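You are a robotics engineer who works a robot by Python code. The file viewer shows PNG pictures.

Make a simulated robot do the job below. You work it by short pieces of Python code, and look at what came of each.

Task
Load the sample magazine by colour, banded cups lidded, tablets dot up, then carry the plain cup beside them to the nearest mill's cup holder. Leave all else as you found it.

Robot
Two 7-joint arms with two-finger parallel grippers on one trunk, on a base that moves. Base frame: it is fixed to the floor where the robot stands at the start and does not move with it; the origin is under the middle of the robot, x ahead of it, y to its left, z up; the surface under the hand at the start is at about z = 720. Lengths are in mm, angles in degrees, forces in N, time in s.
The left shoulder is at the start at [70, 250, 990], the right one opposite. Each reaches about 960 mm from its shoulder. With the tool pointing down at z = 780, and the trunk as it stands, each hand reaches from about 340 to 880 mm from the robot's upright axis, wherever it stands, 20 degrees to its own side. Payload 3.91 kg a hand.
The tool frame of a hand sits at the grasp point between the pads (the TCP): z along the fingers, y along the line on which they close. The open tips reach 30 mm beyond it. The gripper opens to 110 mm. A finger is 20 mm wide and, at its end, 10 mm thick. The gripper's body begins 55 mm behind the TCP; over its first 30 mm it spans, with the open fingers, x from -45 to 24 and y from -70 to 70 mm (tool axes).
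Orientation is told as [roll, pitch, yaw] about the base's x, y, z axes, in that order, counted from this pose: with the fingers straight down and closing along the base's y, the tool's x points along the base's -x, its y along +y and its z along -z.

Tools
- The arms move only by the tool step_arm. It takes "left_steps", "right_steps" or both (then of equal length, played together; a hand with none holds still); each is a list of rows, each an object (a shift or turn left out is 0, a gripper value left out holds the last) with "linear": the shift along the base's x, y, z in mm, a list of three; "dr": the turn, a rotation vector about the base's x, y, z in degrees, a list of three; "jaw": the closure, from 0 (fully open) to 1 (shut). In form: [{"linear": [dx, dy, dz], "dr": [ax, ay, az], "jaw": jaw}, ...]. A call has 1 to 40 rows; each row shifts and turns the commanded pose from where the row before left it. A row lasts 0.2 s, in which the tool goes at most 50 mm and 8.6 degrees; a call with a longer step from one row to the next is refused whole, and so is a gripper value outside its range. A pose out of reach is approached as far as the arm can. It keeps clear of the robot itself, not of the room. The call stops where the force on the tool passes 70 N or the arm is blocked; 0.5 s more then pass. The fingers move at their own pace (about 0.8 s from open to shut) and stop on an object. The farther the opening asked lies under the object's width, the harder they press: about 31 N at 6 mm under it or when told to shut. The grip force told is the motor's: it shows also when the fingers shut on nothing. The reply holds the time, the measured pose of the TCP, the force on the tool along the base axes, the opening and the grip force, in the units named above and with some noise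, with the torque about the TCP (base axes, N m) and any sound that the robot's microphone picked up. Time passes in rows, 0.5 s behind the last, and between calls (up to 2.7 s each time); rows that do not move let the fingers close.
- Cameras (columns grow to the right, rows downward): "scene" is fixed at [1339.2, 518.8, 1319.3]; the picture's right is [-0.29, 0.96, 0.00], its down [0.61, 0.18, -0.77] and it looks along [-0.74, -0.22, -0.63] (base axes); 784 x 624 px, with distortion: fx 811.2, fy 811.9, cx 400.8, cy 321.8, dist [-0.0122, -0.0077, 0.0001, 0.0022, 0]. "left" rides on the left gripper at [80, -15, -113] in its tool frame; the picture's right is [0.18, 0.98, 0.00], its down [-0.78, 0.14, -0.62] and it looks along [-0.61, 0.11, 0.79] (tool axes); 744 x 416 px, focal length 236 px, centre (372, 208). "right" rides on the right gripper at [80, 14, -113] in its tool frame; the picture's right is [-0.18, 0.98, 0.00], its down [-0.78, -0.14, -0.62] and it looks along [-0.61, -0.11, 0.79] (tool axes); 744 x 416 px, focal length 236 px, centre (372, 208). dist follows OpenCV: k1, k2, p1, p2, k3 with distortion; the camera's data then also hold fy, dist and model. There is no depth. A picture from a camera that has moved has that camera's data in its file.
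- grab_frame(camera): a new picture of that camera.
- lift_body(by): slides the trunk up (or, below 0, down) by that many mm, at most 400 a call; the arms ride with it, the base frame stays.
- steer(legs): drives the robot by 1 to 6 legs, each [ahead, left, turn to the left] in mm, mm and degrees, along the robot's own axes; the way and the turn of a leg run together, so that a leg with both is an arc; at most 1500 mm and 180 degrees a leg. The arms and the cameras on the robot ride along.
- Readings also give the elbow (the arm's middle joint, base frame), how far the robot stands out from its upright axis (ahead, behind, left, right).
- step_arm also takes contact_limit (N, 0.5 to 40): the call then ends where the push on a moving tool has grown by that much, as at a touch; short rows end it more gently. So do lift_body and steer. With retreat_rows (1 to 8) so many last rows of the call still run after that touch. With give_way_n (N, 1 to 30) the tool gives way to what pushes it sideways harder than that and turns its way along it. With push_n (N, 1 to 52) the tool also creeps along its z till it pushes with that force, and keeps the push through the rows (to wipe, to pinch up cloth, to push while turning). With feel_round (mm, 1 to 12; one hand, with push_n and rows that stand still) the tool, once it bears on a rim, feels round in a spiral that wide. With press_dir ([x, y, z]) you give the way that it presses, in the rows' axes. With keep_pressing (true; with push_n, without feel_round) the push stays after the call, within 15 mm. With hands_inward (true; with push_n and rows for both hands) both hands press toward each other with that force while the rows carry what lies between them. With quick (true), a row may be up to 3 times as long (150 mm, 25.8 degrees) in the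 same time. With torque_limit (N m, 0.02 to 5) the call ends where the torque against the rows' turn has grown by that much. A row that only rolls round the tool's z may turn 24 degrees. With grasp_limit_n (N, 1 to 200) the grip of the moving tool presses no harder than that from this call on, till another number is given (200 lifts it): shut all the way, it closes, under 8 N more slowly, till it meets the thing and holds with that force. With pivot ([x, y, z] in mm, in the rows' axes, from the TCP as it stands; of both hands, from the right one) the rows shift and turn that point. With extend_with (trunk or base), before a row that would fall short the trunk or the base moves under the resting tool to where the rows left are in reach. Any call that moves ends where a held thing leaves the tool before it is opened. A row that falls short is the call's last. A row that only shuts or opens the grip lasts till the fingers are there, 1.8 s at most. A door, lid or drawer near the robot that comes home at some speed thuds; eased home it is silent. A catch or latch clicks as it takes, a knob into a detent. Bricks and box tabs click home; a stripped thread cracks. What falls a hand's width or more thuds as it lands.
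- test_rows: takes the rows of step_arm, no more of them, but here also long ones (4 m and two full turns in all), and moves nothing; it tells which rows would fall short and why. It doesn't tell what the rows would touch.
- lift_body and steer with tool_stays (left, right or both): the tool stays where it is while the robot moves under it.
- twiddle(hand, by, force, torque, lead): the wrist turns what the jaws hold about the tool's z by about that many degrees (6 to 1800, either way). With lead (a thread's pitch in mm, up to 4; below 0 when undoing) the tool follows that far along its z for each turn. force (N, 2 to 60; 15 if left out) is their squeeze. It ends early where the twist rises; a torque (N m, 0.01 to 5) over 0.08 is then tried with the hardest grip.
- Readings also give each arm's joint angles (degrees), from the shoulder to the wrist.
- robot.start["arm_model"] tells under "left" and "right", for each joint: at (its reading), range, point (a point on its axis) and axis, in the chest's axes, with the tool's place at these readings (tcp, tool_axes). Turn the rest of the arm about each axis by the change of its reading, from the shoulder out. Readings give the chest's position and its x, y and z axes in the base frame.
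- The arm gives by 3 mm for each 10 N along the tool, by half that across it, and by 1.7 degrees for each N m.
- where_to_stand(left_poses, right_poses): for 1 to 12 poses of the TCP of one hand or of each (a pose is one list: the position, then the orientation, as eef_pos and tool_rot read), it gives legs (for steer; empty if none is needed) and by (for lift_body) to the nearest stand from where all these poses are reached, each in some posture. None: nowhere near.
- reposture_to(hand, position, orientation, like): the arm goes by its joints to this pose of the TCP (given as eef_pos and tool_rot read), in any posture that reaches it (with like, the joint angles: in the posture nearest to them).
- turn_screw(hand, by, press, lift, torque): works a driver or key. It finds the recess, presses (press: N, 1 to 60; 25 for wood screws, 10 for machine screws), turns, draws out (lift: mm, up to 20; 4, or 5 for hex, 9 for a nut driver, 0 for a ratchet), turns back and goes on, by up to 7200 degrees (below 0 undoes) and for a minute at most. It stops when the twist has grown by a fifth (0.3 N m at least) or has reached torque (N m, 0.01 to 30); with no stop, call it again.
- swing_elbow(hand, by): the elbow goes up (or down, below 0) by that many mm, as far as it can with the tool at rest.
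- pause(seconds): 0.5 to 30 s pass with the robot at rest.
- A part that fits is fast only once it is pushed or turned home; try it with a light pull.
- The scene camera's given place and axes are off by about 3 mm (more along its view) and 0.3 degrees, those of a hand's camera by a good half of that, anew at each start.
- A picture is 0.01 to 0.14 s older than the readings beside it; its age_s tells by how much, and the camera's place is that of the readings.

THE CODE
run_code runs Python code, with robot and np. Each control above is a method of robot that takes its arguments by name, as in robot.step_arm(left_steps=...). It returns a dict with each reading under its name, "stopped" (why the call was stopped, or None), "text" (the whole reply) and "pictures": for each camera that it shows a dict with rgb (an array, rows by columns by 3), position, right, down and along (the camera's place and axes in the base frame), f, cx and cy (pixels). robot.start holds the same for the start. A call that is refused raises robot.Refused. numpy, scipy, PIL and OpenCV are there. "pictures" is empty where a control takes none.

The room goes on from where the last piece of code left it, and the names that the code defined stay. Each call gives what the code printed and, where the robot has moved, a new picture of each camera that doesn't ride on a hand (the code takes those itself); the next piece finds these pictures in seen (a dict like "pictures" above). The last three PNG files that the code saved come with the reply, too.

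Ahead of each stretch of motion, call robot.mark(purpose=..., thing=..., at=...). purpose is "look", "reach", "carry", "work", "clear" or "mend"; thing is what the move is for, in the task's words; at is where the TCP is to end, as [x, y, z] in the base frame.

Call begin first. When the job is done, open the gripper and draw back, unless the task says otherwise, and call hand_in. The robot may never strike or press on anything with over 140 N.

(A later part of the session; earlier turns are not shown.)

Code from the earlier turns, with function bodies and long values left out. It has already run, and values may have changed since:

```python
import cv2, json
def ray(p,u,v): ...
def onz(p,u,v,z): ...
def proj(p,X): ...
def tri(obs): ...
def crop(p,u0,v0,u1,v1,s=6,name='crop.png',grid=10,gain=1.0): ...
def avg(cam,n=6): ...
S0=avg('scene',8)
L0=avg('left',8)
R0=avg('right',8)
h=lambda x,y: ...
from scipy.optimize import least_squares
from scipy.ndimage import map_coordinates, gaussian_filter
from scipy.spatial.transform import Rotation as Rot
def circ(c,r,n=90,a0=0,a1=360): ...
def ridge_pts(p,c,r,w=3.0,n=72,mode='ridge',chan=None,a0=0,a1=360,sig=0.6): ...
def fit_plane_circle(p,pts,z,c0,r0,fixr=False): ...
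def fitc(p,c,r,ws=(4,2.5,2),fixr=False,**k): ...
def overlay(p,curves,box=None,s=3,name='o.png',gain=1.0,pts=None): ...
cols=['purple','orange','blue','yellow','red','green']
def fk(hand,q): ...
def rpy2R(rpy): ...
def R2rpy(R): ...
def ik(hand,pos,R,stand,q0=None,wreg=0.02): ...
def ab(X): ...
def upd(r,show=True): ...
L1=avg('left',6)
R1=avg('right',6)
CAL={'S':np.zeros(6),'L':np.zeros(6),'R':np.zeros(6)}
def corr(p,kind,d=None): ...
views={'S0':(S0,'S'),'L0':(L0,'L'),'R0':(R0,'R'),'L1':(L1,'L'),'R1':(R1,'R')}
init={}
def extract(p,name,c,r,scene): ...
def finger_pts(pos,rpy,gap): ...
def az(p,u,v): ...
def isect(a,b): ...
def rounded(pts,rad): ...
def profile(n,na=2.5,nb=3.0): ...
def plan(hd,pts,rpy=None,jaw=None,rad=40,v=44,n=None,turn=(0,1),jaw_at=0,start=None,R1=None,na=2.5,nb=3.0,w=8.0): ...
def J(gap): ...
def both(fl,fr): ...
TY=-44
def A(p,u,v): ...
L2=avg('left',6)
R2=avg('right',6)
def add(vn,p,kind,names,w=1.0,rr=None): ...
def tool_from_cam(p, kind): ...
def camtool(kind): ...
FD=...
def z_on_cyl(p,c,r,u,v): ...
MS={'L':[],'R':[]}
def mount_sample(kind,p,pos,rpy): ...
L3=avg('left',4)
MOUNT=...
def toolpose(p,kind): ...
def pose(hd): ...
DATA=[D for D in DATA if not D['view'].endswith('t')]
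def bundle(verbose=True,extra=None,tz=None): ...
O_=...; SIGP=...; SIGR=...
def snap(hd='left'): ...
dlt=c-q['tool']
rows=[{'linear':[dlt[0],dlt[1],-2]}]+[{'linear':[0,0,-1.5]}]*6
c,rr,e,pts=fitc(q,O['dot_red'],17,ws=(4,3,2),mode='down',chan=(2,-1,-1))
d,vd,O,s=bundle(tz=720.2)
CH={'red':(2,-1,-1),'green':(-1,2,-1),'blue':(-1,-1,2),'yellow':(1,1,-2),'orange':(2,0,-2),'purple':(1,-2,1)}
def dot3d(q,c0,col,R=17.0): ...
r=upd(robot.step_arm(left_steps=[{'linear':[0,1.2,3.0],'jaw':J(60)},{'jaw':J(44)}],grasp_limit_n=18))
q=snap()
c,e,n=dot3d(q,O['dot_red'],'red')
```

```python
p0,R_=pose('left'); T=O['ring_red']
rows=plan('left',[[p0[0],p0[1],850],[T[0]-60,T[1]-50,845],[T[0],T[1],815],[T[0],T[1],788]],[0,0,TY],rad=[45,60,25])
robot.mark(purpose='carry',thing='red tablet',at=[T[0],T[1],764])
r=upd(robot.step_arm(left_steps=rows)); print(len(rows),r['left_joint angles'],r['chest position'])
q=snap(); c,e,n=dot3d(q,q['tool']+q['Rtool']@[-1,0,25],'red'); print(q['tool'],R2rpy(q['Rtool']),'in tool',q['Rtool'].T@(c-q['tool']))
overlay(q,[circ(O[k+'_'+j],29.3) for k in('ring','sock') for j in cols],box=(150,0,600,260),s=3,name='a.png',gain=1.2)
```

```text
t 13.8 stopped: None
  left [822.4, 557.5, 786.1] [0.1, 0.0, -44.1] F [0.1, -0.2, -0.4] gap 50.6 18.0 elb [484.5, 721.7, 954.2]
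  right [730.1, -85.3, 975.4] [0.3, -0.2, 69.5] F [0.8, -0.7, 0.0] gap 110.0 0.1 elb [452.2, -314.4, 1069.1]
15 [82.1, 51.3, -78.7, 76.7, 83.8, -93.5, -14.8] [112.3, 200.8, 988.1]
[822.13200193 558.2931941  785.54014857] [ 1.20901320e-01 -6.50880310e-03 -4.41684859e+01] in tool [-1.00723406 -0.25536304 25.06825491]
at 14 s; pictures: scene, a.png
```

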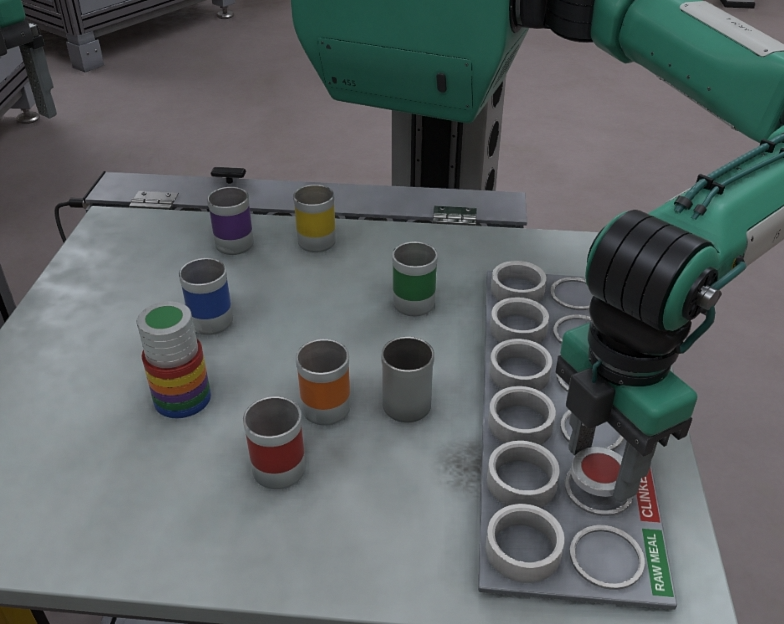

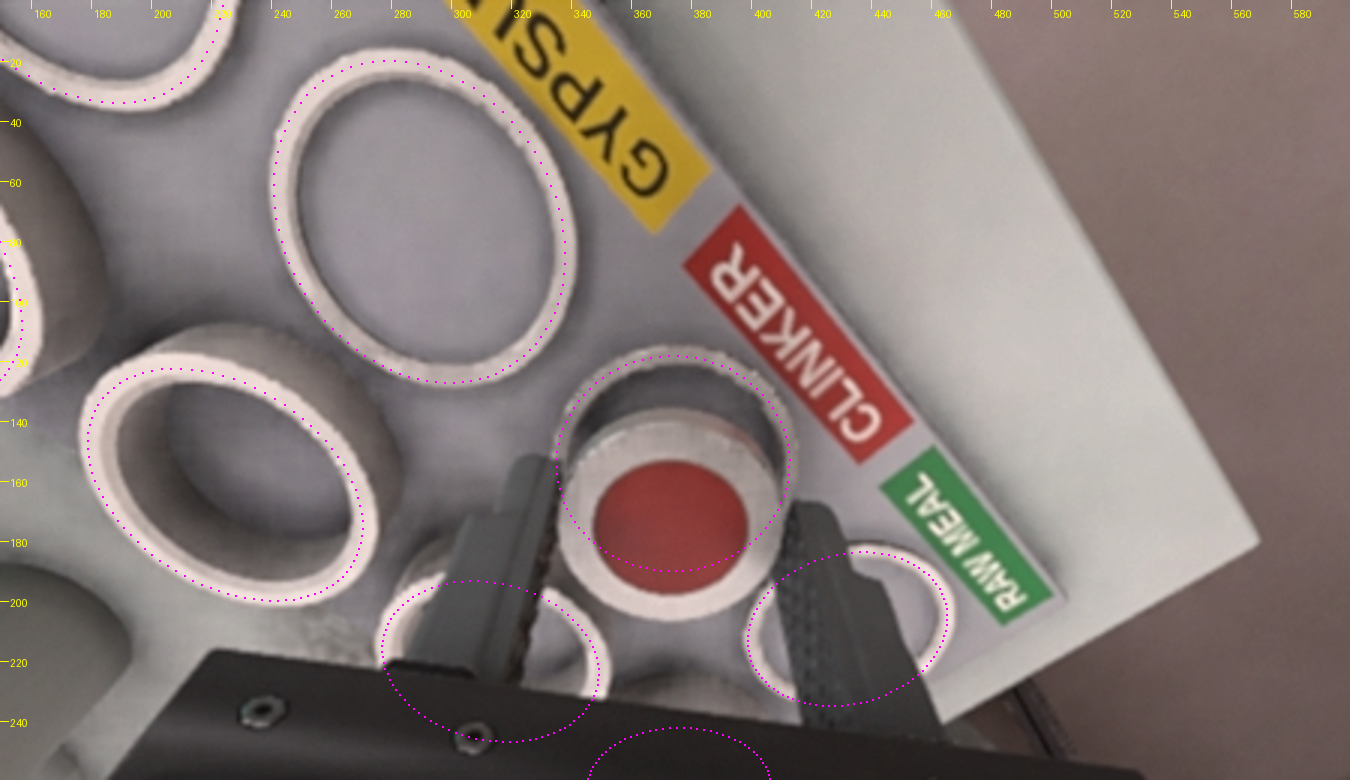

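```python
for name in ['ring_yellow','sock_red']:
    for r0,mode in[(31.5,'down'),(27,'up')]:
        c,r_,e,pts=fitc(q,O[name],r0+(1 if 'sock' in name and mode=='down' else 0),ws=(3,2,2),mode=mode); print(name,mode,(c-O[name]).round(2),round(r_,2),round(e,2))
def edge_pts(q,c,r,w=3,n=120,mode='down',chan=None,minmag=4,sig=0.6,a0=0,a1=360):
    g=q['rgb'].astype(float); g=g.mean(2) if chan is None else g@np.array(chan,float); g=gaussian_filter(g,sig)
    pts=ridge_pts(q,c,r,w=w,n=n,mode=mode,chan=chan,sig=sig,a0=a0,a1=a1)
    if len(pts)==0: return np.zeros((0,2))
    gy,gx=np.gradient(g); mag=np.hypot(map_coordinates(gx,[pts[:,1],pts[:,0]],order=1),map_coordinates(gy,[pts[:,1],pts[:,0]],order=1))
    return pts[mag>minmag]
def planepts(q,pts,z):
    x=(pts[:,0]-q['cx'])/q['f']; y=(pts[:,1]-q['cy'])/q['f']
    D=np.outer(x,q['right'])+np.outer(y,q['down'])+q['along']; o=np.array(q['position'])
    return o+D*((z-o[2])/D[:,2])[:,None]
def hand_mask(q,pts,gap,held=None):
    # True where a pixel is not covered by the gripper or the held disc
    m=np.zeros(q['rgb'].shape[:2],np.uint8); T=lambda X:(np.array(X,float)@q['Rtool'].T+q['tool'])
    for sg in(-1,1):
        for (z0,z1,th) in[(5,32,12),(-60,10,19)]:
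            B=[[x,sg*y,z] for x in(-12,12) for y in(gap/2-2,gap/2+th) for z in(z0,z1)]
            cv2.fillConvexPoly(m,cv2.convexHull(proj(q,T(B)).astype(np.int32)),1)
    B=[[x,y,z] for x in(-40,17) for y in(-78,78) for z in(-90,-52)]
    cv2.fillConvexPoly(m,cv2.convexHull(proj(q,T(B)).astype(np.int32)),1)
    if held is not None:
        rr,z0,z1=held; B=np.r_[circ([0,0,z0],rr+2,40),circ([0,0,z1],rr+2,40)]
        cv2.fillConvexPoly(m,cv2.convexHull(proj(q,T(B)).astype(np.int32)),1)
    return m[np.clip(pts[:,1].round().astype(int),0,m.shape[0]-1),np.clip(pts[:,0].round().astype(int),0,m.shape[1]-1)]==0
RO={'ring':31.3,'sock':32.5}
def fit_mag(q,names,gap,held=None,freez=True,show=None):
    sh=np.zeros(3)
    for w in(5,3,2):
        sets=[]
        for nme in names:
            pts=edge_pts(q,O[nme]+sh,RO[nme[:4]],w=w)
            if len(pts): pts=pts[hand_mask(q,pts,gap,held)]
            if len(pts)>5: sets.append((nme,pts))
        def f(x):
            res=[np.linalg.norm(planepts(q,pts,O[nme][2]+x[2])[:,:2]-O[nme][:2]-x[:2],axis=1)-RO[nme[:4]] for nme,pts in sets]
            return np.r_[np.concatenate(res),x[2]*(0.02 if freez else 30)]
        o=least_squares(f,sh,loss='cauchy',f_scale=0.3); sh=o.x
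    if show: overlay(q,[circ(O[nme]+sh,RO[nme[:4]]) for nme in names],box=(150,0,600,260),s=3,name=show,gain=1.2,pts=np.concatenate([p for _,p in sets]))
    return sh,np.median(np.abs(o.fun)),len(o.fun)
for names in(['ring_red'],['ring_yellow'],['ring_red','ring_yellow','ring_green'],['sock_red'],['ring_red','ring_yellow','ring_green','sock_red','sock_green']):
    print(names,[np.round(x,2) for x in fit_mag(q,names,50.6,(26,25,34),show='a.png')],np.round(fit_mag(q,names,50.6,(26,25,34),freez=False)[0],2))
```

```text
ring_yellow down [0.12 0.96 0.  ] 30.71 0.07
ring_yellow up [0.12 1.37 0.  ] 26.13 0.13
sock_red down [-0.56  1.51  0.  ] 31.54 0.3
sock_red up [-0.18  0.42  0.  ] 27.12 0.5
['ring_red'] [array([ 0.64,  0.16, -2.54]), np.float64(0.07), np.int64(58)] [ 0.05  0.44 -0.  ]
['ring_yellow'] [array([ 0.03, -0.17, -3.22]), np.float64(0.07), np.int64(121)] [ 0.76  1.   -0.  ]
['ring_red', 'ring_yellow', 'ring_green'] [array([ 0.37,  0.32, -1.88]), np.float64(0.23), np.int64(232)] [ 0.12  0.39 -0.  ]
['sock_red'] [array([-0.85,  0.78,  0.62]), np.float64(0.08), np.int64(27)] [-0.46  0.43  0.  ]
['ring_red', 'ring_yellow', 'ring_green', 'sock_red', 'sock_green'] [array([ 0.33,  0.23, -1.95]), np.float64(0.26), np.int64(259)] [ 0.02  0.35 -0.  ]
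at 14 s; pictures: a.png
```

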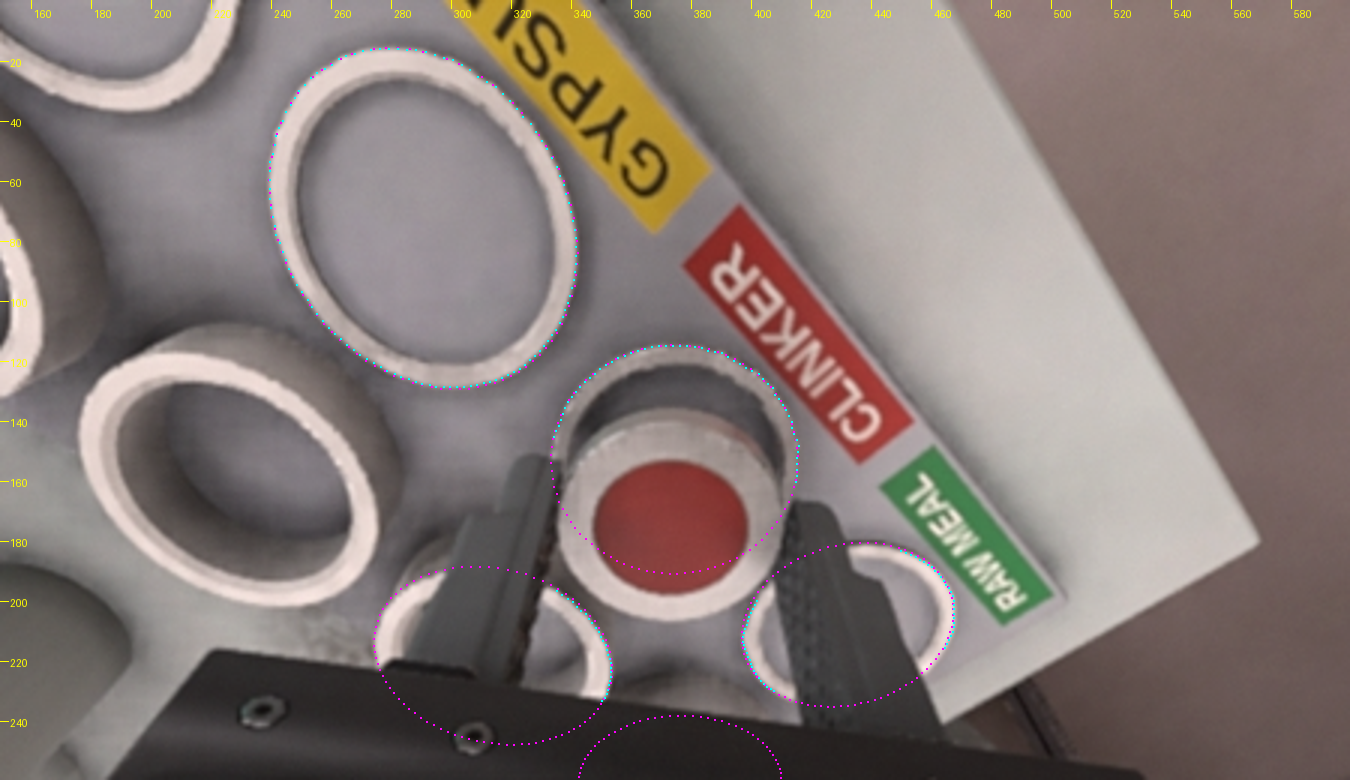

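```python
best=[]
for rr_ in(30.6,30.7,30.8,30.9,31.0,31.1):
    RO['ring']=rr_; sh,e,n=fit_mag(q,['ring_red','ring_yellow','ring_green','ring_blue'],50.6,(26,25,34)); print(rr_,sh.round(2),round(e,3),n); best.append((e,rr_,sh))
e,RO['ring'],sh=min(best,key=lambda t:t[0])
sh,e,n=fit_mag(q,['ring_red','ring_yellow','ring_green'],50.6,(26,25,34))
c,e,n=dot3d(q,q['tool']+q['Rtool']@[-1,0,25],'red')
dl=O['ring_red']+sh-c; print(sh,dl)
dz=dl[2]+8.6   # tablet bottom to ring top
rows=plan('left',[q['tool']+[dl[0],dl[1],dz+3]],v=15,start=(q['tool'],q['Rtool']))
r=upd(robot.step_arm(left_steps=rows))
q=snap(); sh,e,n=fit_mag(q,['ring_red','ring_yellow','ring_green'],50.6,(26,25,34),show='a.png')
c,e,n=dot3d(q,q['tool']+q['Rtool']@[-1,0,25],'red')
dl=O['ring_red']+sh-c; print(q['tool'],sh,dl)
```

```text
30.6 [ 0.08  0.85 -0.11] 0.163 270
30.7 [ 0.08  0.79 -0.35] 0.121 270
30.8 [ 0.06  0.74 -0.54] 0.095 271
30.9 [ 0.03  0.69 -0.74] 0.118 271
31.0 [ 0.03  0.64 -0.95] 0.136 272
31.1 [ 0.09  0.56 -1.25] 0.185 272
[ 0.05106217  0.74703853 -0.52993059] [ -0.56990039   1.81932069 -26.92281434]
t 14.6 stopped: None
  left [822.0, 560.4, 771.0] [0.1, -0.2, -44.0] F [-0.4, 0.1, -0.5] gap 50.6 17.8 elb [482.6, 722.3, 949.3]
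  right [731.3, -85.1, 975.8] [0.3, -0.2, 69.5] F [0.6, 0.5, 0.3] gap 110.0 0.0 elb [452.2, -314.4, 1069.1]
[821.09754086 560.71107881 771.57219215] [-0.17664767  0.74076118 -0.45565654] [  0.28104451  -0.62624043 -13.00626193]
at 15 s; pictures: scene, a.png
```

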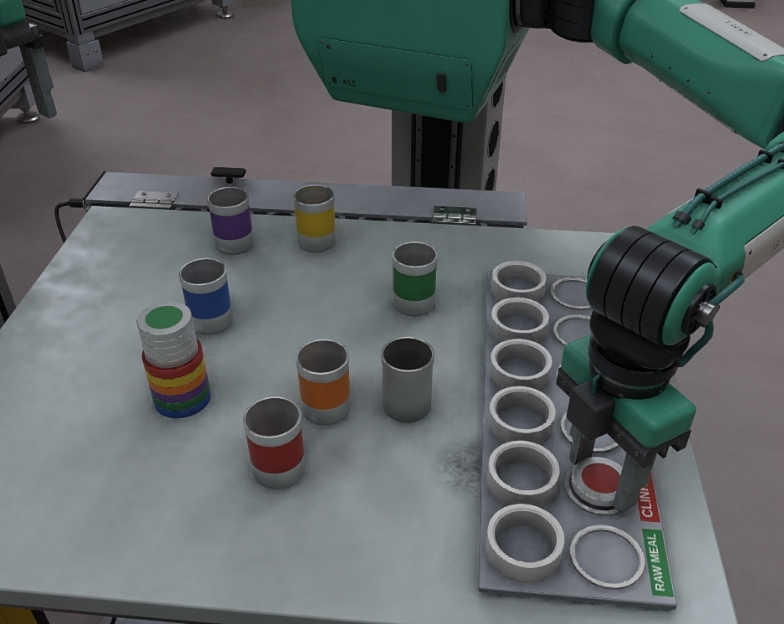

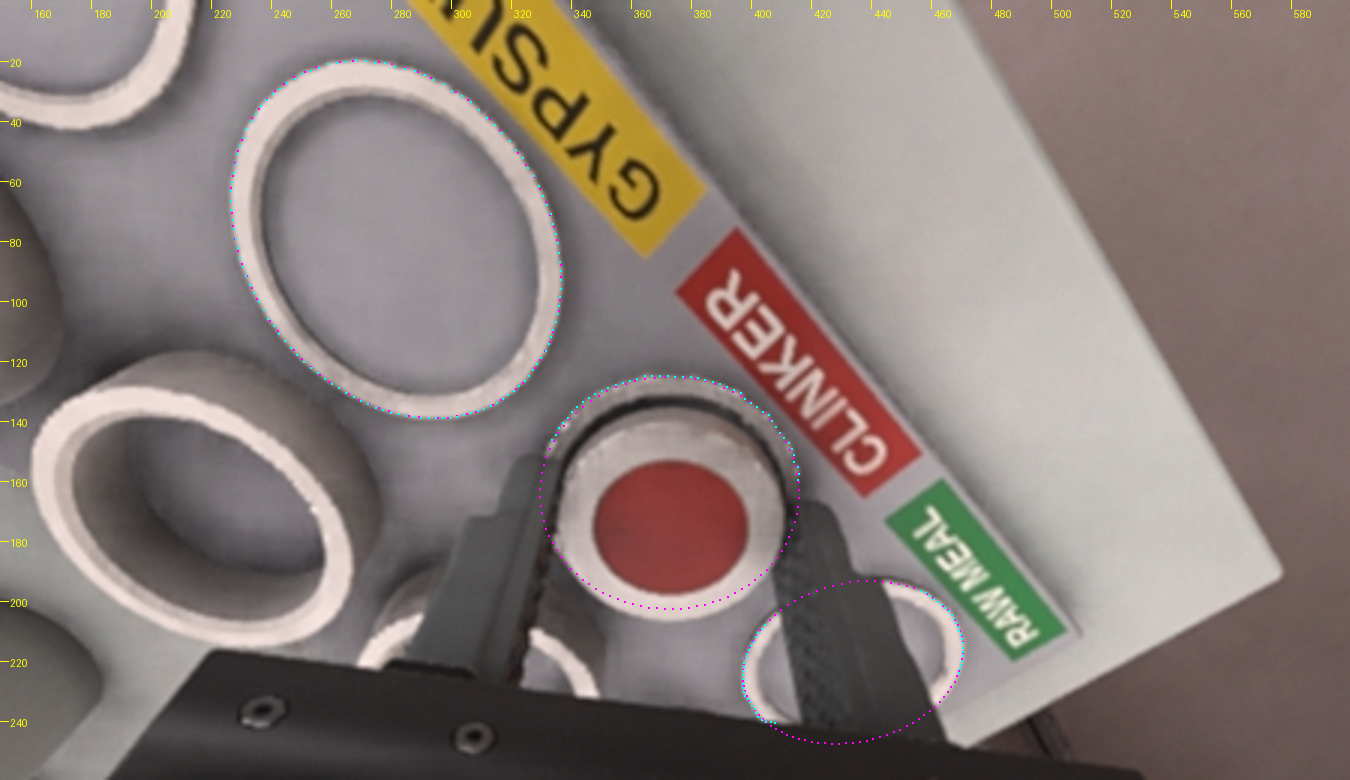

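```python
rows=[{'linear':[0.25,-0.5,-3]}]+[{'linear':[0,0,-2]}]*4
r=upd(robot.step_arm(left_steps=rows,contact_limit=3))
q=snap(); sh,e,n=fit_mag(q,['ring_red','ring_yellow','ring_green'],50.6,(26,25,34),show='a.png')
c,e,n=dot3d(q,q['tool']+q['Rtool']@[-1,0,25],'red')
dl=O['ring_red']+sh-c; print(q['tool'],sh,dl,'in tool',q['Rtool'].T@(c-q['tool']))
crop(seen['scene'] if False else robot.grab_frame(camera='scene')['pictures']['scene'],550,430,670,530,s=8,name='b.png')
```

```text
t 16.1 stopped: stopped in row 5 (left hand): the force on the tool changed by as much as was asked; the commanded pose now lies on the row's line, as far along as the tool got
  left [820.3, 558.7, 764.6] [0.1, -0.2, -44.2] F [-0.4, 0.2, 0.5] gap 50.6 17.6 elb [485.8, 722.3, 946.6]
  right [731.2, -85.2, 975.8] [0.3, -0.2, 69.5] F [-0.6, -0.2, 0.7] gap 110.0 0.0 elb [454.0, -313.4, 1069.4]
[822.06595815 560.74251817 765.92085023] [1.295977   1.75329015 0.23907936] [ 0.78091684  0.3826149  -6.5400793 ] in tool [-0.98185049 -0.25076185 25.06305559]
at 16 s; pictures: scene, a.png, b.png
```

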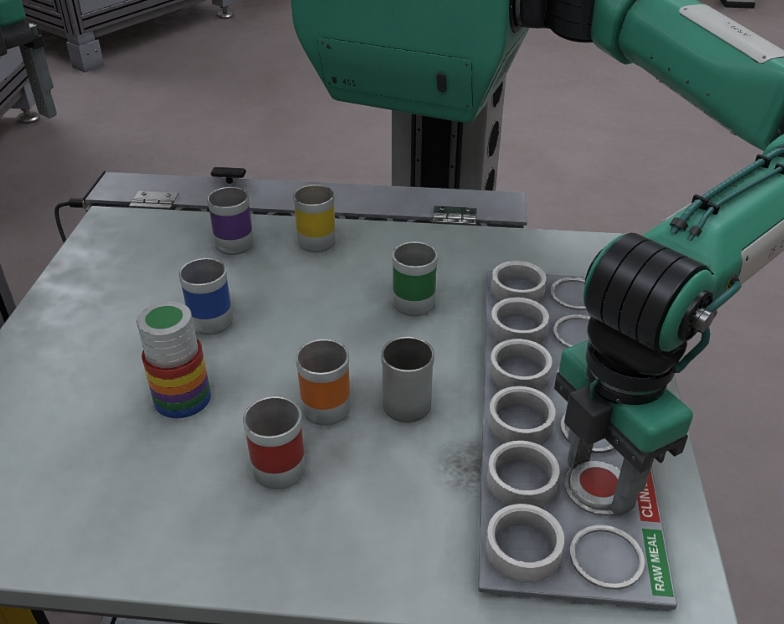

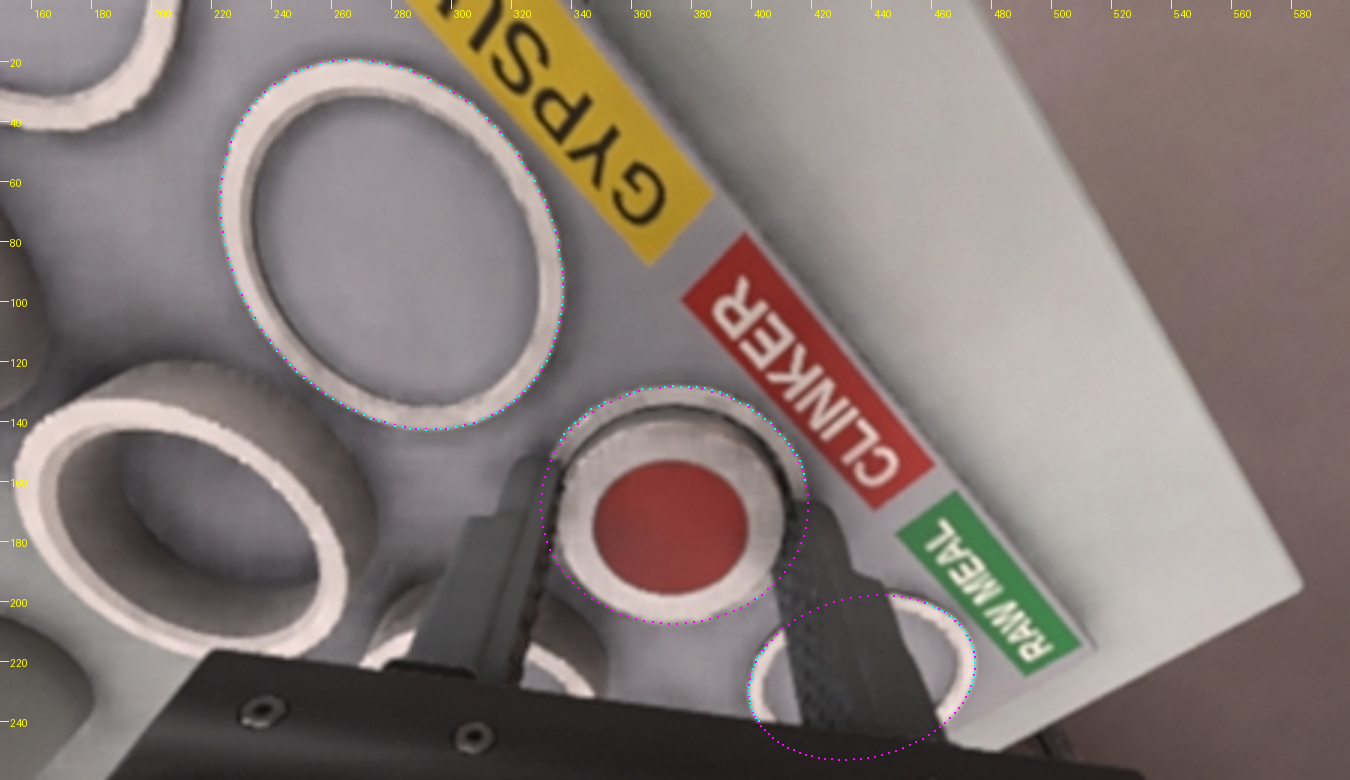

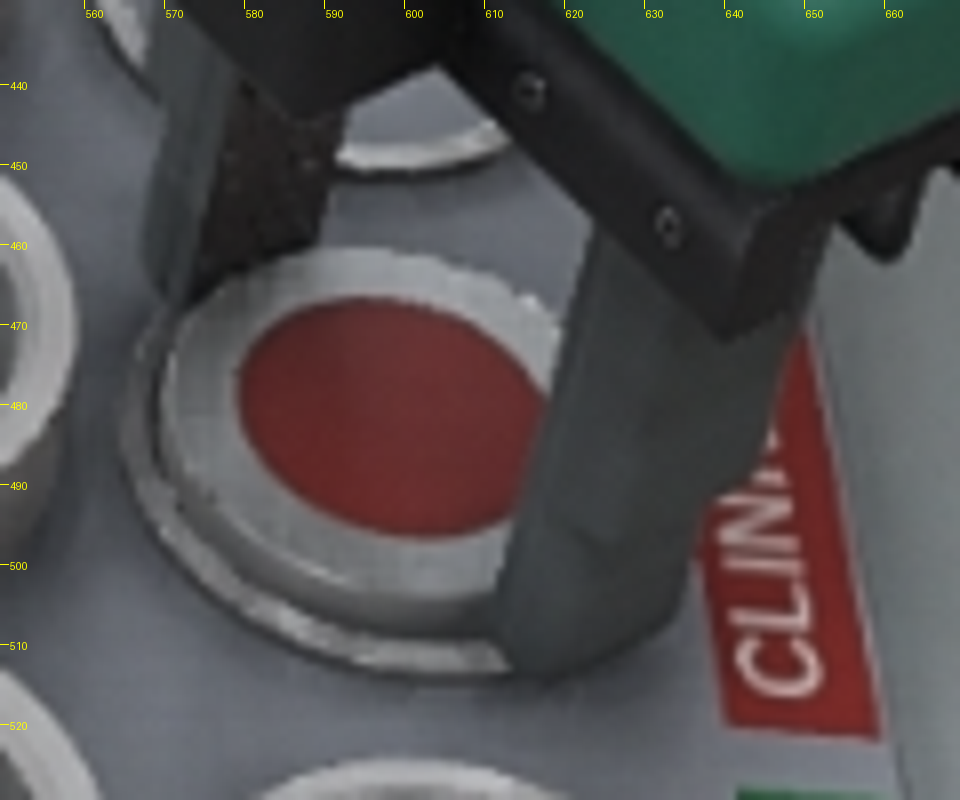

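```python
def release_and_go(gap_rel,pts,rpy,gap2,thing,rad=40,hd='left',nxt=None,jaw_at=0.3,turn=(0.15,0.9)):
    p0,R_=pose(hd)
    robot.mark(purpose='clear',thing=thing,at=[float(p0[0]),float(p0[1]),float(pts[0][2])])
    r=upd(robot.step_arm(**{hd+'_steps':[{'jaw':J(gap_rel)}]}),show=False)
    robot.mark(purpose='reach',thing=nxt or thing,at=[float(x) for x in pts[-1]])
    rows=plan(hd,pts,rpy,J(gap2),rad=rad,jaw_at=jaw_at,turn=turn)
    return upd(robot.step_arm(**{hd+'_steps':rows}))
p0,_=pose('left'); G=O['dot_green']
r=release_and_go(58,[[p0[0],p0[1],860],[G[0],G[1]+60,895],[G[0],G[1],885],[G[0],G[1],872]],[0,0,TY],70,'red tablet',rad=[50,50,12],nxt='green tablet')
print(r['left_joint angles'])
q=snap(); c,e,n=dot3d(q,G,'green'); print(c,e,n,q['tool'],'in tool',q['Rtool'].T@(c-q['tool']))
crop(q,220,60,530,260,s=4,name='a.png',gain=1.2)
S=robot.grab_frame(camera='scene')['pictures']['scene']; Sq=corr(S,'S')
c2,r2,e,_=fitc(Sq,O['ring_red']+[0,0,5],17,ws=(5,3,2),mode='down',chan=CH['red']); print('red seated',c2-O['ring_red'],r2)
crop(S,550,430,670,530,s=8,name='b.png')
```

```text
t 20.8 stopped: None
  left [818.5, 132.9, 875.3] [0.0, -0.1, -44.1] F [0.4, 0.1, 0.0] gap 69.9 0.1 elb [599.5, 428.3, 1001.7]
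  right [730.2, -86.9, 974.7] [0.4, -0.3, 69.7] F [-0.2, -0.2, -0.3] gap 110.0 0.1 elb [449.6, -314.5, 1063.4]
[91.7, 5.2, -78.3, 57.6, 84.8, -100.6, 12.7]
[819.46513897 133.70677905 828.57170517] 0.0049859253121518066 72 [820.17381435 134.17465521 875.33254852] in tool [ 0.23649074 -0.95644747 46.75817447]
red seated [-0.67384073 -0.78497629  5.        ] 17.35068978504261
at 21 s; pictures: scene, a.png, b.png
```

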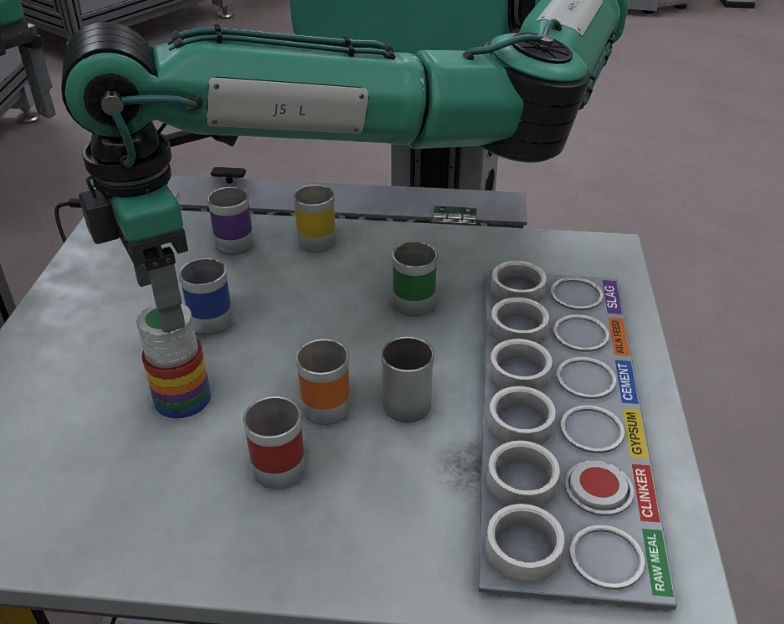

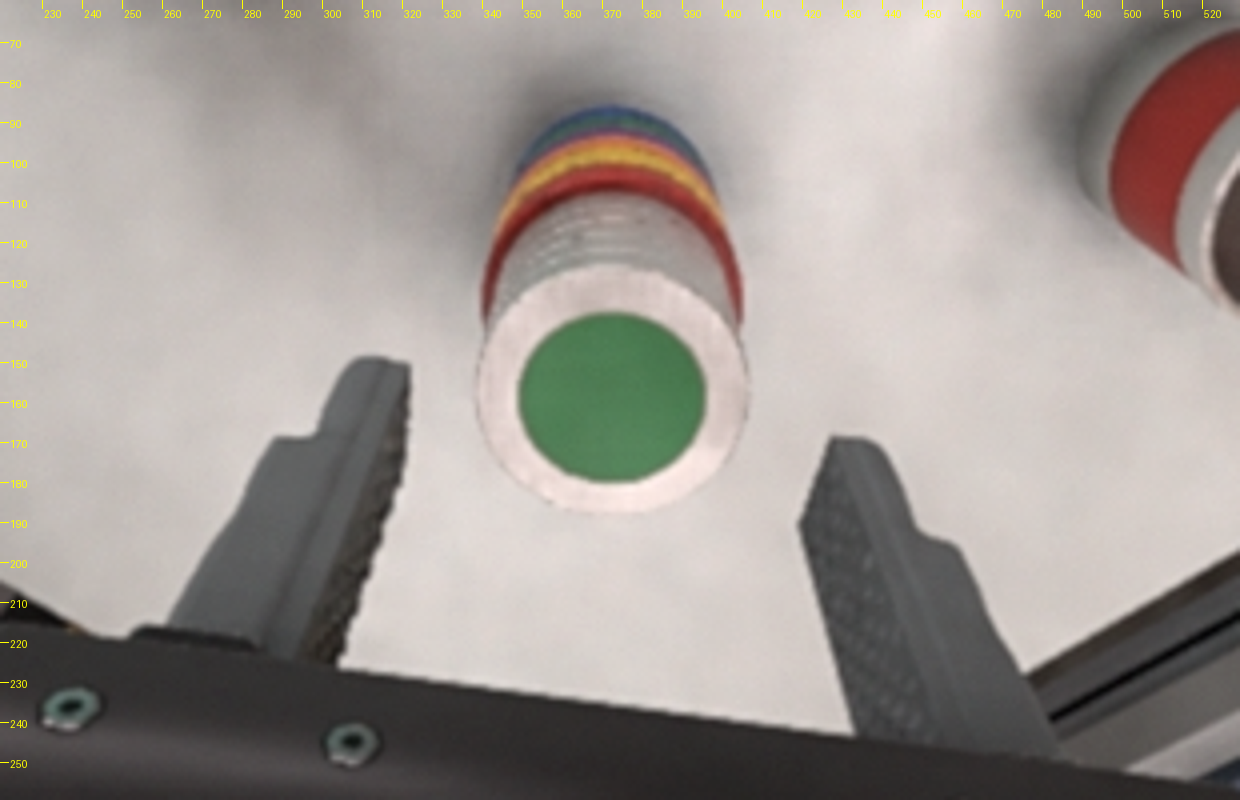

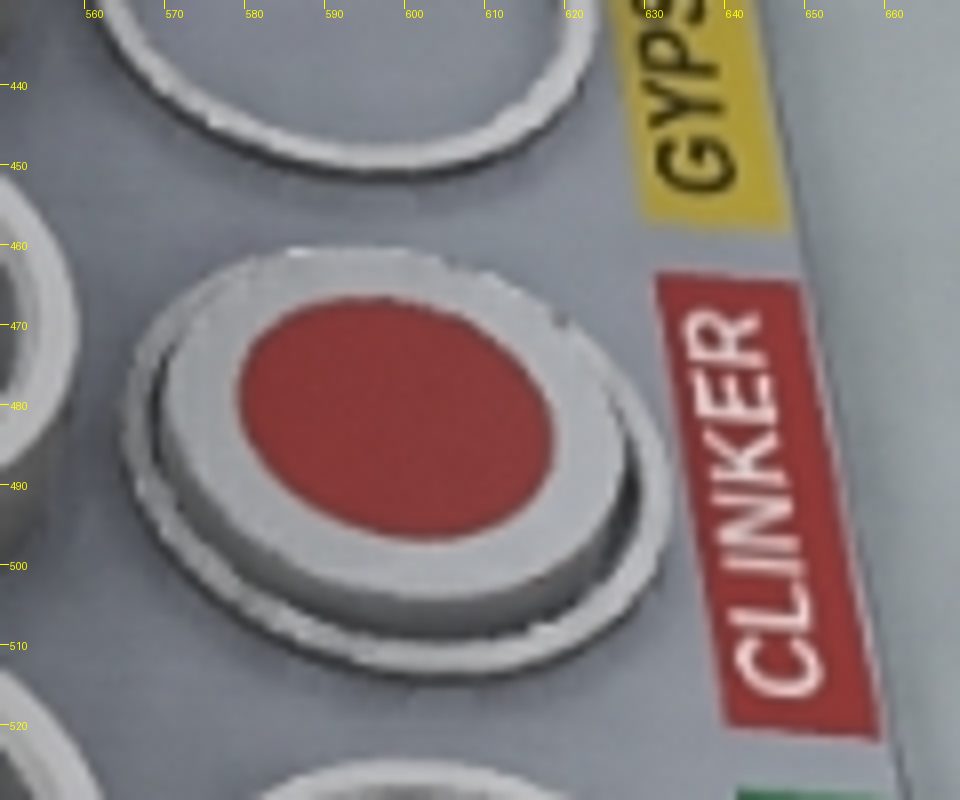

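```python
def rel_to(hd,q,dl,v=25,jaw=None,jaw_at=0):
    return plan(hd,[q['tool']+np.array(dl)],start=(q['tool'],q['Rtool']),v=v,jaw=jaw,jaw_at=jaw_at,na=1.5,nb=2)
dl=c-q['tool']+[0,0,24.6]
rows=rel_to('left',q,dl,v=15,jaw=J(60),jaw_at=0.5)
r=upd(robot.step_arm(left_steps=rows))
q=snap(); c,e,n=dot3d(q,c,'green'); ct=q['Rtool'].T@(c-q['tool']); print(c,e,n,q['tool'],'in tool',ct)
S=robot.grab_frame(camera='scene')['pictures']['scene']
crop(S,120,270,230,400,s=8,name='b.png',gain=1.3)
```

```text
t 21.6 stopped: None
  left [816.8, 132.2, 850.7] [0.1, -0.1, -44.1] F [-0.7, 0.5, 0.2] gap 60.3 0.1 elb [598.8, 429.9, 989.4]
  right [729.8, -86.8, 974.9] [0.4, -0.2, 69.7] F [-0.8, 0.7, 0.1] gap 110.0 0.0 elb [453.0, -314.1, 1069.3]
[818.88788743 131.78013733 828.48986658] 0.06169186047216968 72 [819.40527875 132.87576604 851.57102983] in tool [-0.37510249 -1.16729591 23.08040102]
at 22 s; pictures: scene, b.png
```

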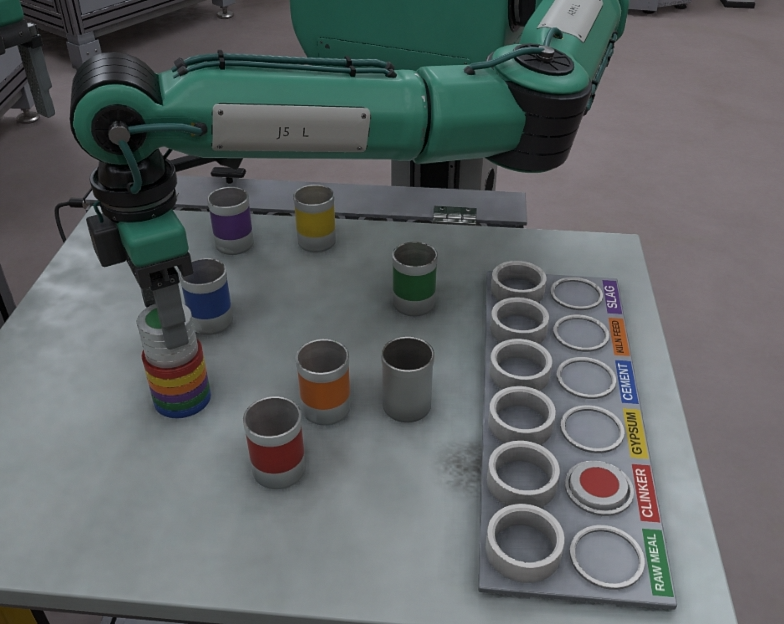

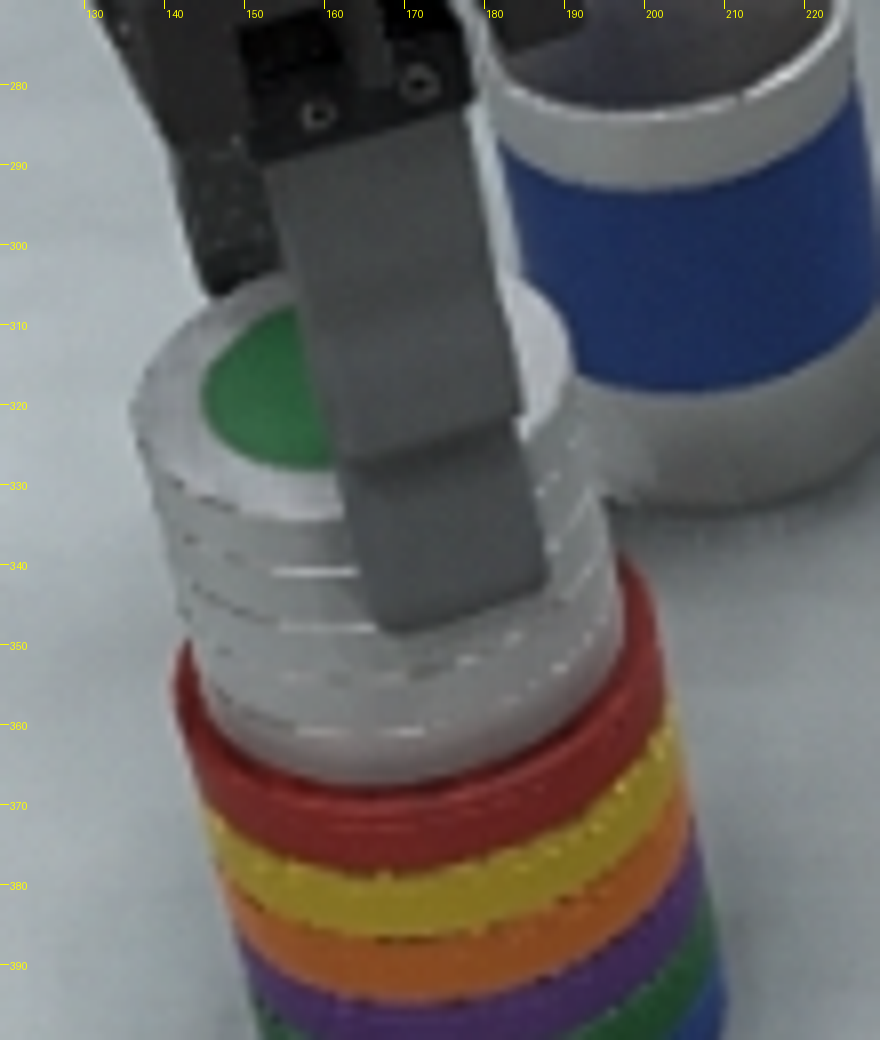

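```python
dl=q['Rtool']@(ct-[0,0,24.4])
r=upd(robot.step_arm(left_steps=[{'linear':dl.tolist()},{'jaw':J(44)}]))
q=snap(); c,e,n=dot3d(q,c,'green'); ct=q['Rtool'].T@(c-q['tool']); print(c,e,n,q['tool'],'in tool',ct)
```

```text
t 22.4 stopped: None
  left [819.0, 130.6, 850.7] [0.1, 0.1, -44.2] F [-0.2, 0.2, 0.7] gap 50.4 18.0 elb [599.2, 430.5, 989.8]
  right [730.1, -86.9, 974.8] [0.4, -0.3, 69.7] F [0.2, -0.2, -0.3] gap 110.0 0.1 elb [453.0, -314.1, 1069.3]
[817.89940507 130.77472352 829.34189251] 0.06406037372980755 72 [818.10389602 130.97045894 852.5950091 ] in tool [-0.08105287 -0.30003445 23.25276263]
at 22 s; pictures: scene
```

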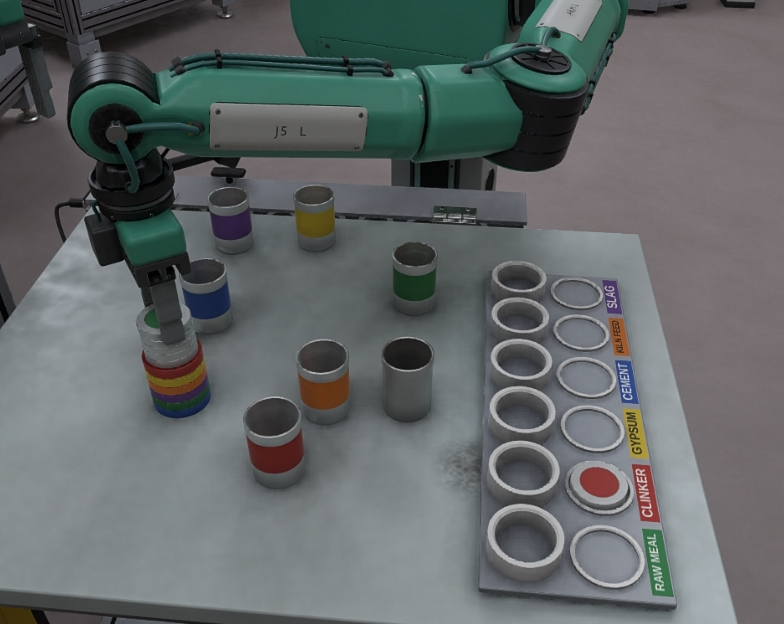

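```python
for k in cols: O['ring_'+k]=O['ring_'+k]+[0,0.7,-0.5]; O['sock_'+k]=O['sock_'+k]+[0,0.7,-0.5]
def nb(col,kind='ring'):
    i=cols.index(col); return [kind+'_'+cols[j] for j in(i-2,i-1,i,i+1) if 0<=j<6]
def carry_tablet(col,ct,zh=778):
    p0,R_=pose('left'); Rt=rpy2R([0,0,TY]); T=O['ring_'+col]-Rt@[ct[0],ct[1],0]
    u=(T-p0)[:2]; u/=np.linalg.norm(u); zc=max(p0[2]+28,858)
    rows=plan('left',[[p0[0],p0[1],zc],[T[0]-u[0]*70,T[1]-u[1]*70,855],[T[0],T[1],815],[T[0],T[1],zh]],[0,0,TY],rad=[18,50,22])
    robot.mark(purpose='carry',thing=col+' tablet',at=[float(T[0]),float(T[1]),764])
    r=upd(robot.step_arm(left_steps=rows)); print(len(rows),r['left_joint angles'])
    return measure_tab(col,ct)
def measure_tab(col,ct,show='a.png'):
    q=snap(); c,e,n=dot3d(q,q['tool']+q['Rtool']@ct,col); ct2=q['Rtool'].T@(c-q['tool'])
    sh,e,n=fit_mag(q,nb(col),50.5,(26,ct2[2],ct2[2]+9),show=show)
    dl=O['ring_'+col]+sh-c
    print('tool',q['tool'].round(1),'in tool',ct2.round(2),'shift',sh.round(2),round(e,2),n,'to ring',dl.round(2))
    return q,ct2,dl
q,ct,dl=carry_tablet('green',ct)
```

```text
t 26.4 stopped: None
  left [892.7, 572.3, 776.7] [0.1, -0.1, -44.2] F [0.4, 0.3, -1.6] gap 50.4 18.1 elb [530.3, 668.7, 954.4]
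  right [730.7, -87.0, 976.0] [0.4, -0.2, 69.7] F [1.1, 0.1, 0.2] gap 110.0 0.1 elb [448.9, -311.5, 1065.4]
15 [83.7, 41.2, -79.3, 55.0, 82.2, -92.2, -26.3]
tool [892.8 571.7 776.5] in tool [-2.000e-02 -2.700e-01  2.314e+01] shift [ 0.02 -0.54 -0.24] 0.14 201 to ring [  1.94   1.08 -20.04]
at 26 s; pictures: scene, a.png
```

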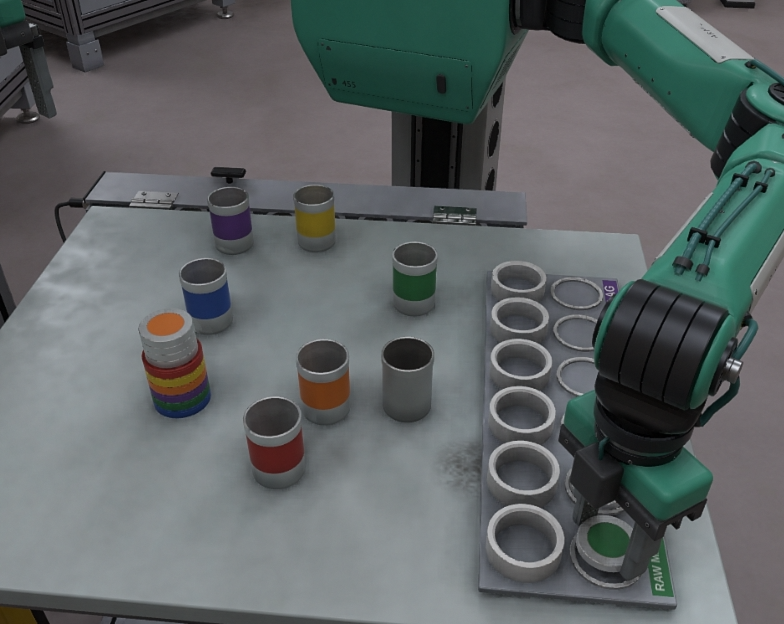

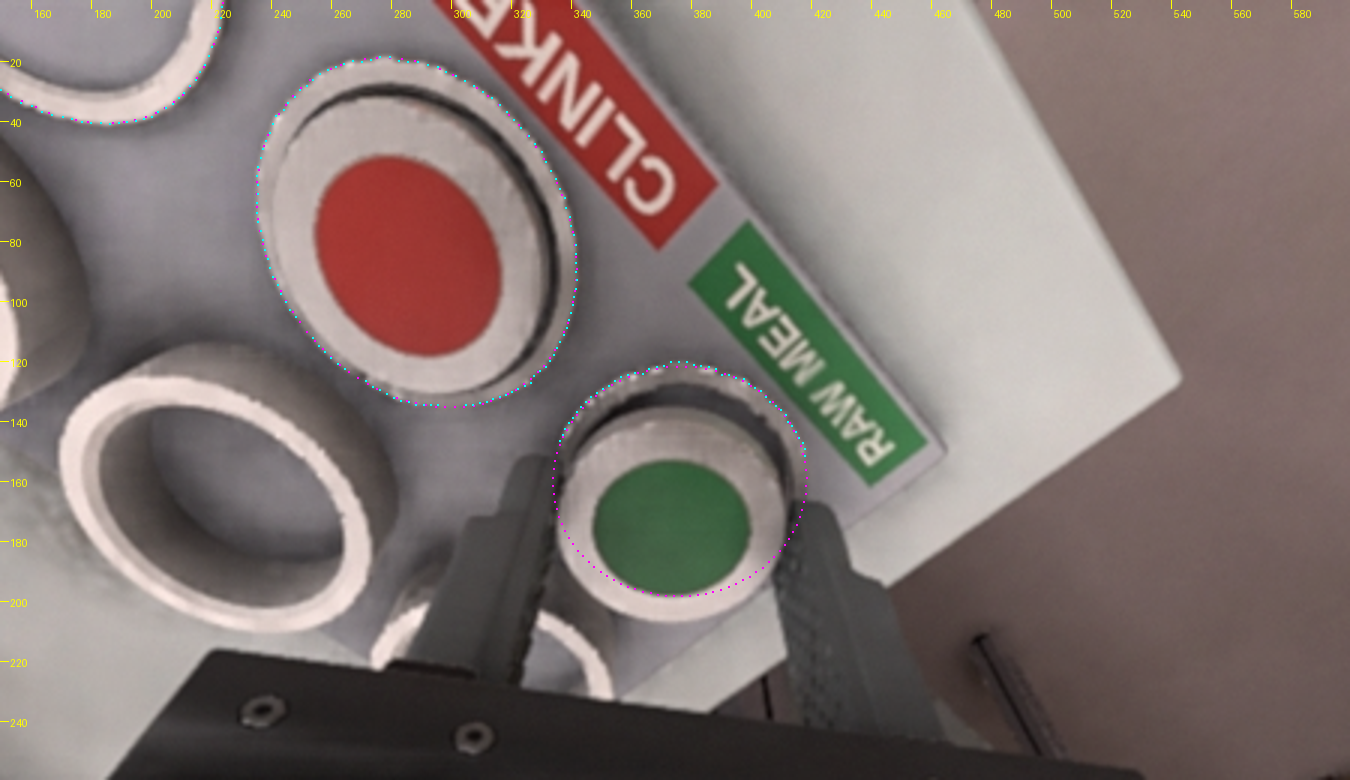

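```python
def ratio(q,c0,col):
    c,r,e,_=fitc(q,c0,17,ws=(6,3,2),mode='down',chan=CH[col])
    cl,rl,el,_=fitc(q,c,r,ws=(2,2),mode='up')
    a=np.degrees(np.arctan2(c[1]-q['position'][1],c[0]-q['position'][0]))
    pts=edge_pts(q,c,r*25.2/17,w=3,n=40,a0=a-55,a1=a+55,mode='down',minmag=2)
    ro=np.median(np.linalg.norm(planepts(q,pts,c[2])[:,:2]-c[:2],axis=1))
    return np.round([r,rl,ro,ro/r,ro/rl],3),c
for nm,qq in(('L2',corr(L2,'L')),('L3',corr(L3,'L'))): print(nm,ratio(qq,O['dot_red'],'red')[0])
print('seated red',ratio(q,O['ring_red']+[0,0,6],'red')[0])
print('held green',ratio(q,q['tool']+q['Rtool']@ct,'green')[0])
print('scene green',ratio(corr(S0,'S'),O['dot_green'],'green')[0])
```

```text
L2 [17.022 17.521 25.038  1.471  1.429]
L3 [16.918 17.399 24.829  1.468  1.427]
seated red [17.219 17.51  26.897  1.562  1.536]
held green [16.999 17.458 25.02   1.472  1.433]
scene green [17.198 17.519 24.282  1.412  1.386]
at 26 s; pictures: none, as the robot has not moved
```

```python
def seat_tab(col,ct,dl):
    h_=-dl[2]-8.6   # bottom over ring top
    rows=[{'linear':[dl[0],dl[1],-h_*0.45]},{'linear':[0,0,-(h_*0.55-2)]}]+[{'linear':[0,0,-2]}]*4
    r=upd(robot.step_arm(left_steps=rows,contact_limit=2.5))
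    return measure_tab(col,ct)
q,ct,dl=seat_tab('green',ct,dl)
S=robot.grab_frame(camera='scene')['pictures']['scene']; crop(S,550,490,680,610,s=7,name='b.png')
```

```text
t 28.0 stopped: stopped in row 5 (left hand): the force on the tool changed by as much as was asked; the commanded pose now lies on the row's line, as far along as the tool got
  left [896.2, 572.4, 763.7] [0.0, -0.1, -44.2] F [0.1, -0.4, 0.4] gap 50.4 17.7 elb [528.8, 663.1, 949.1]
  right [730.7, -87.1, 975.9] [0.4, -0.2, 69.7] F [-0.4, -1.1, -0.4] gap 110.0 0.1 elb [448.9, -311.5, 1065.4]
tool [894.7 572.2 765. ] in tool [ 0.11 -0.32 22.97] shift [ 0.53 -0.66 -0.43] 0.11 196 to ring [ 0.68  0.43 -8.86]
at 28 s; pictures: scene, a.png, b.png
```

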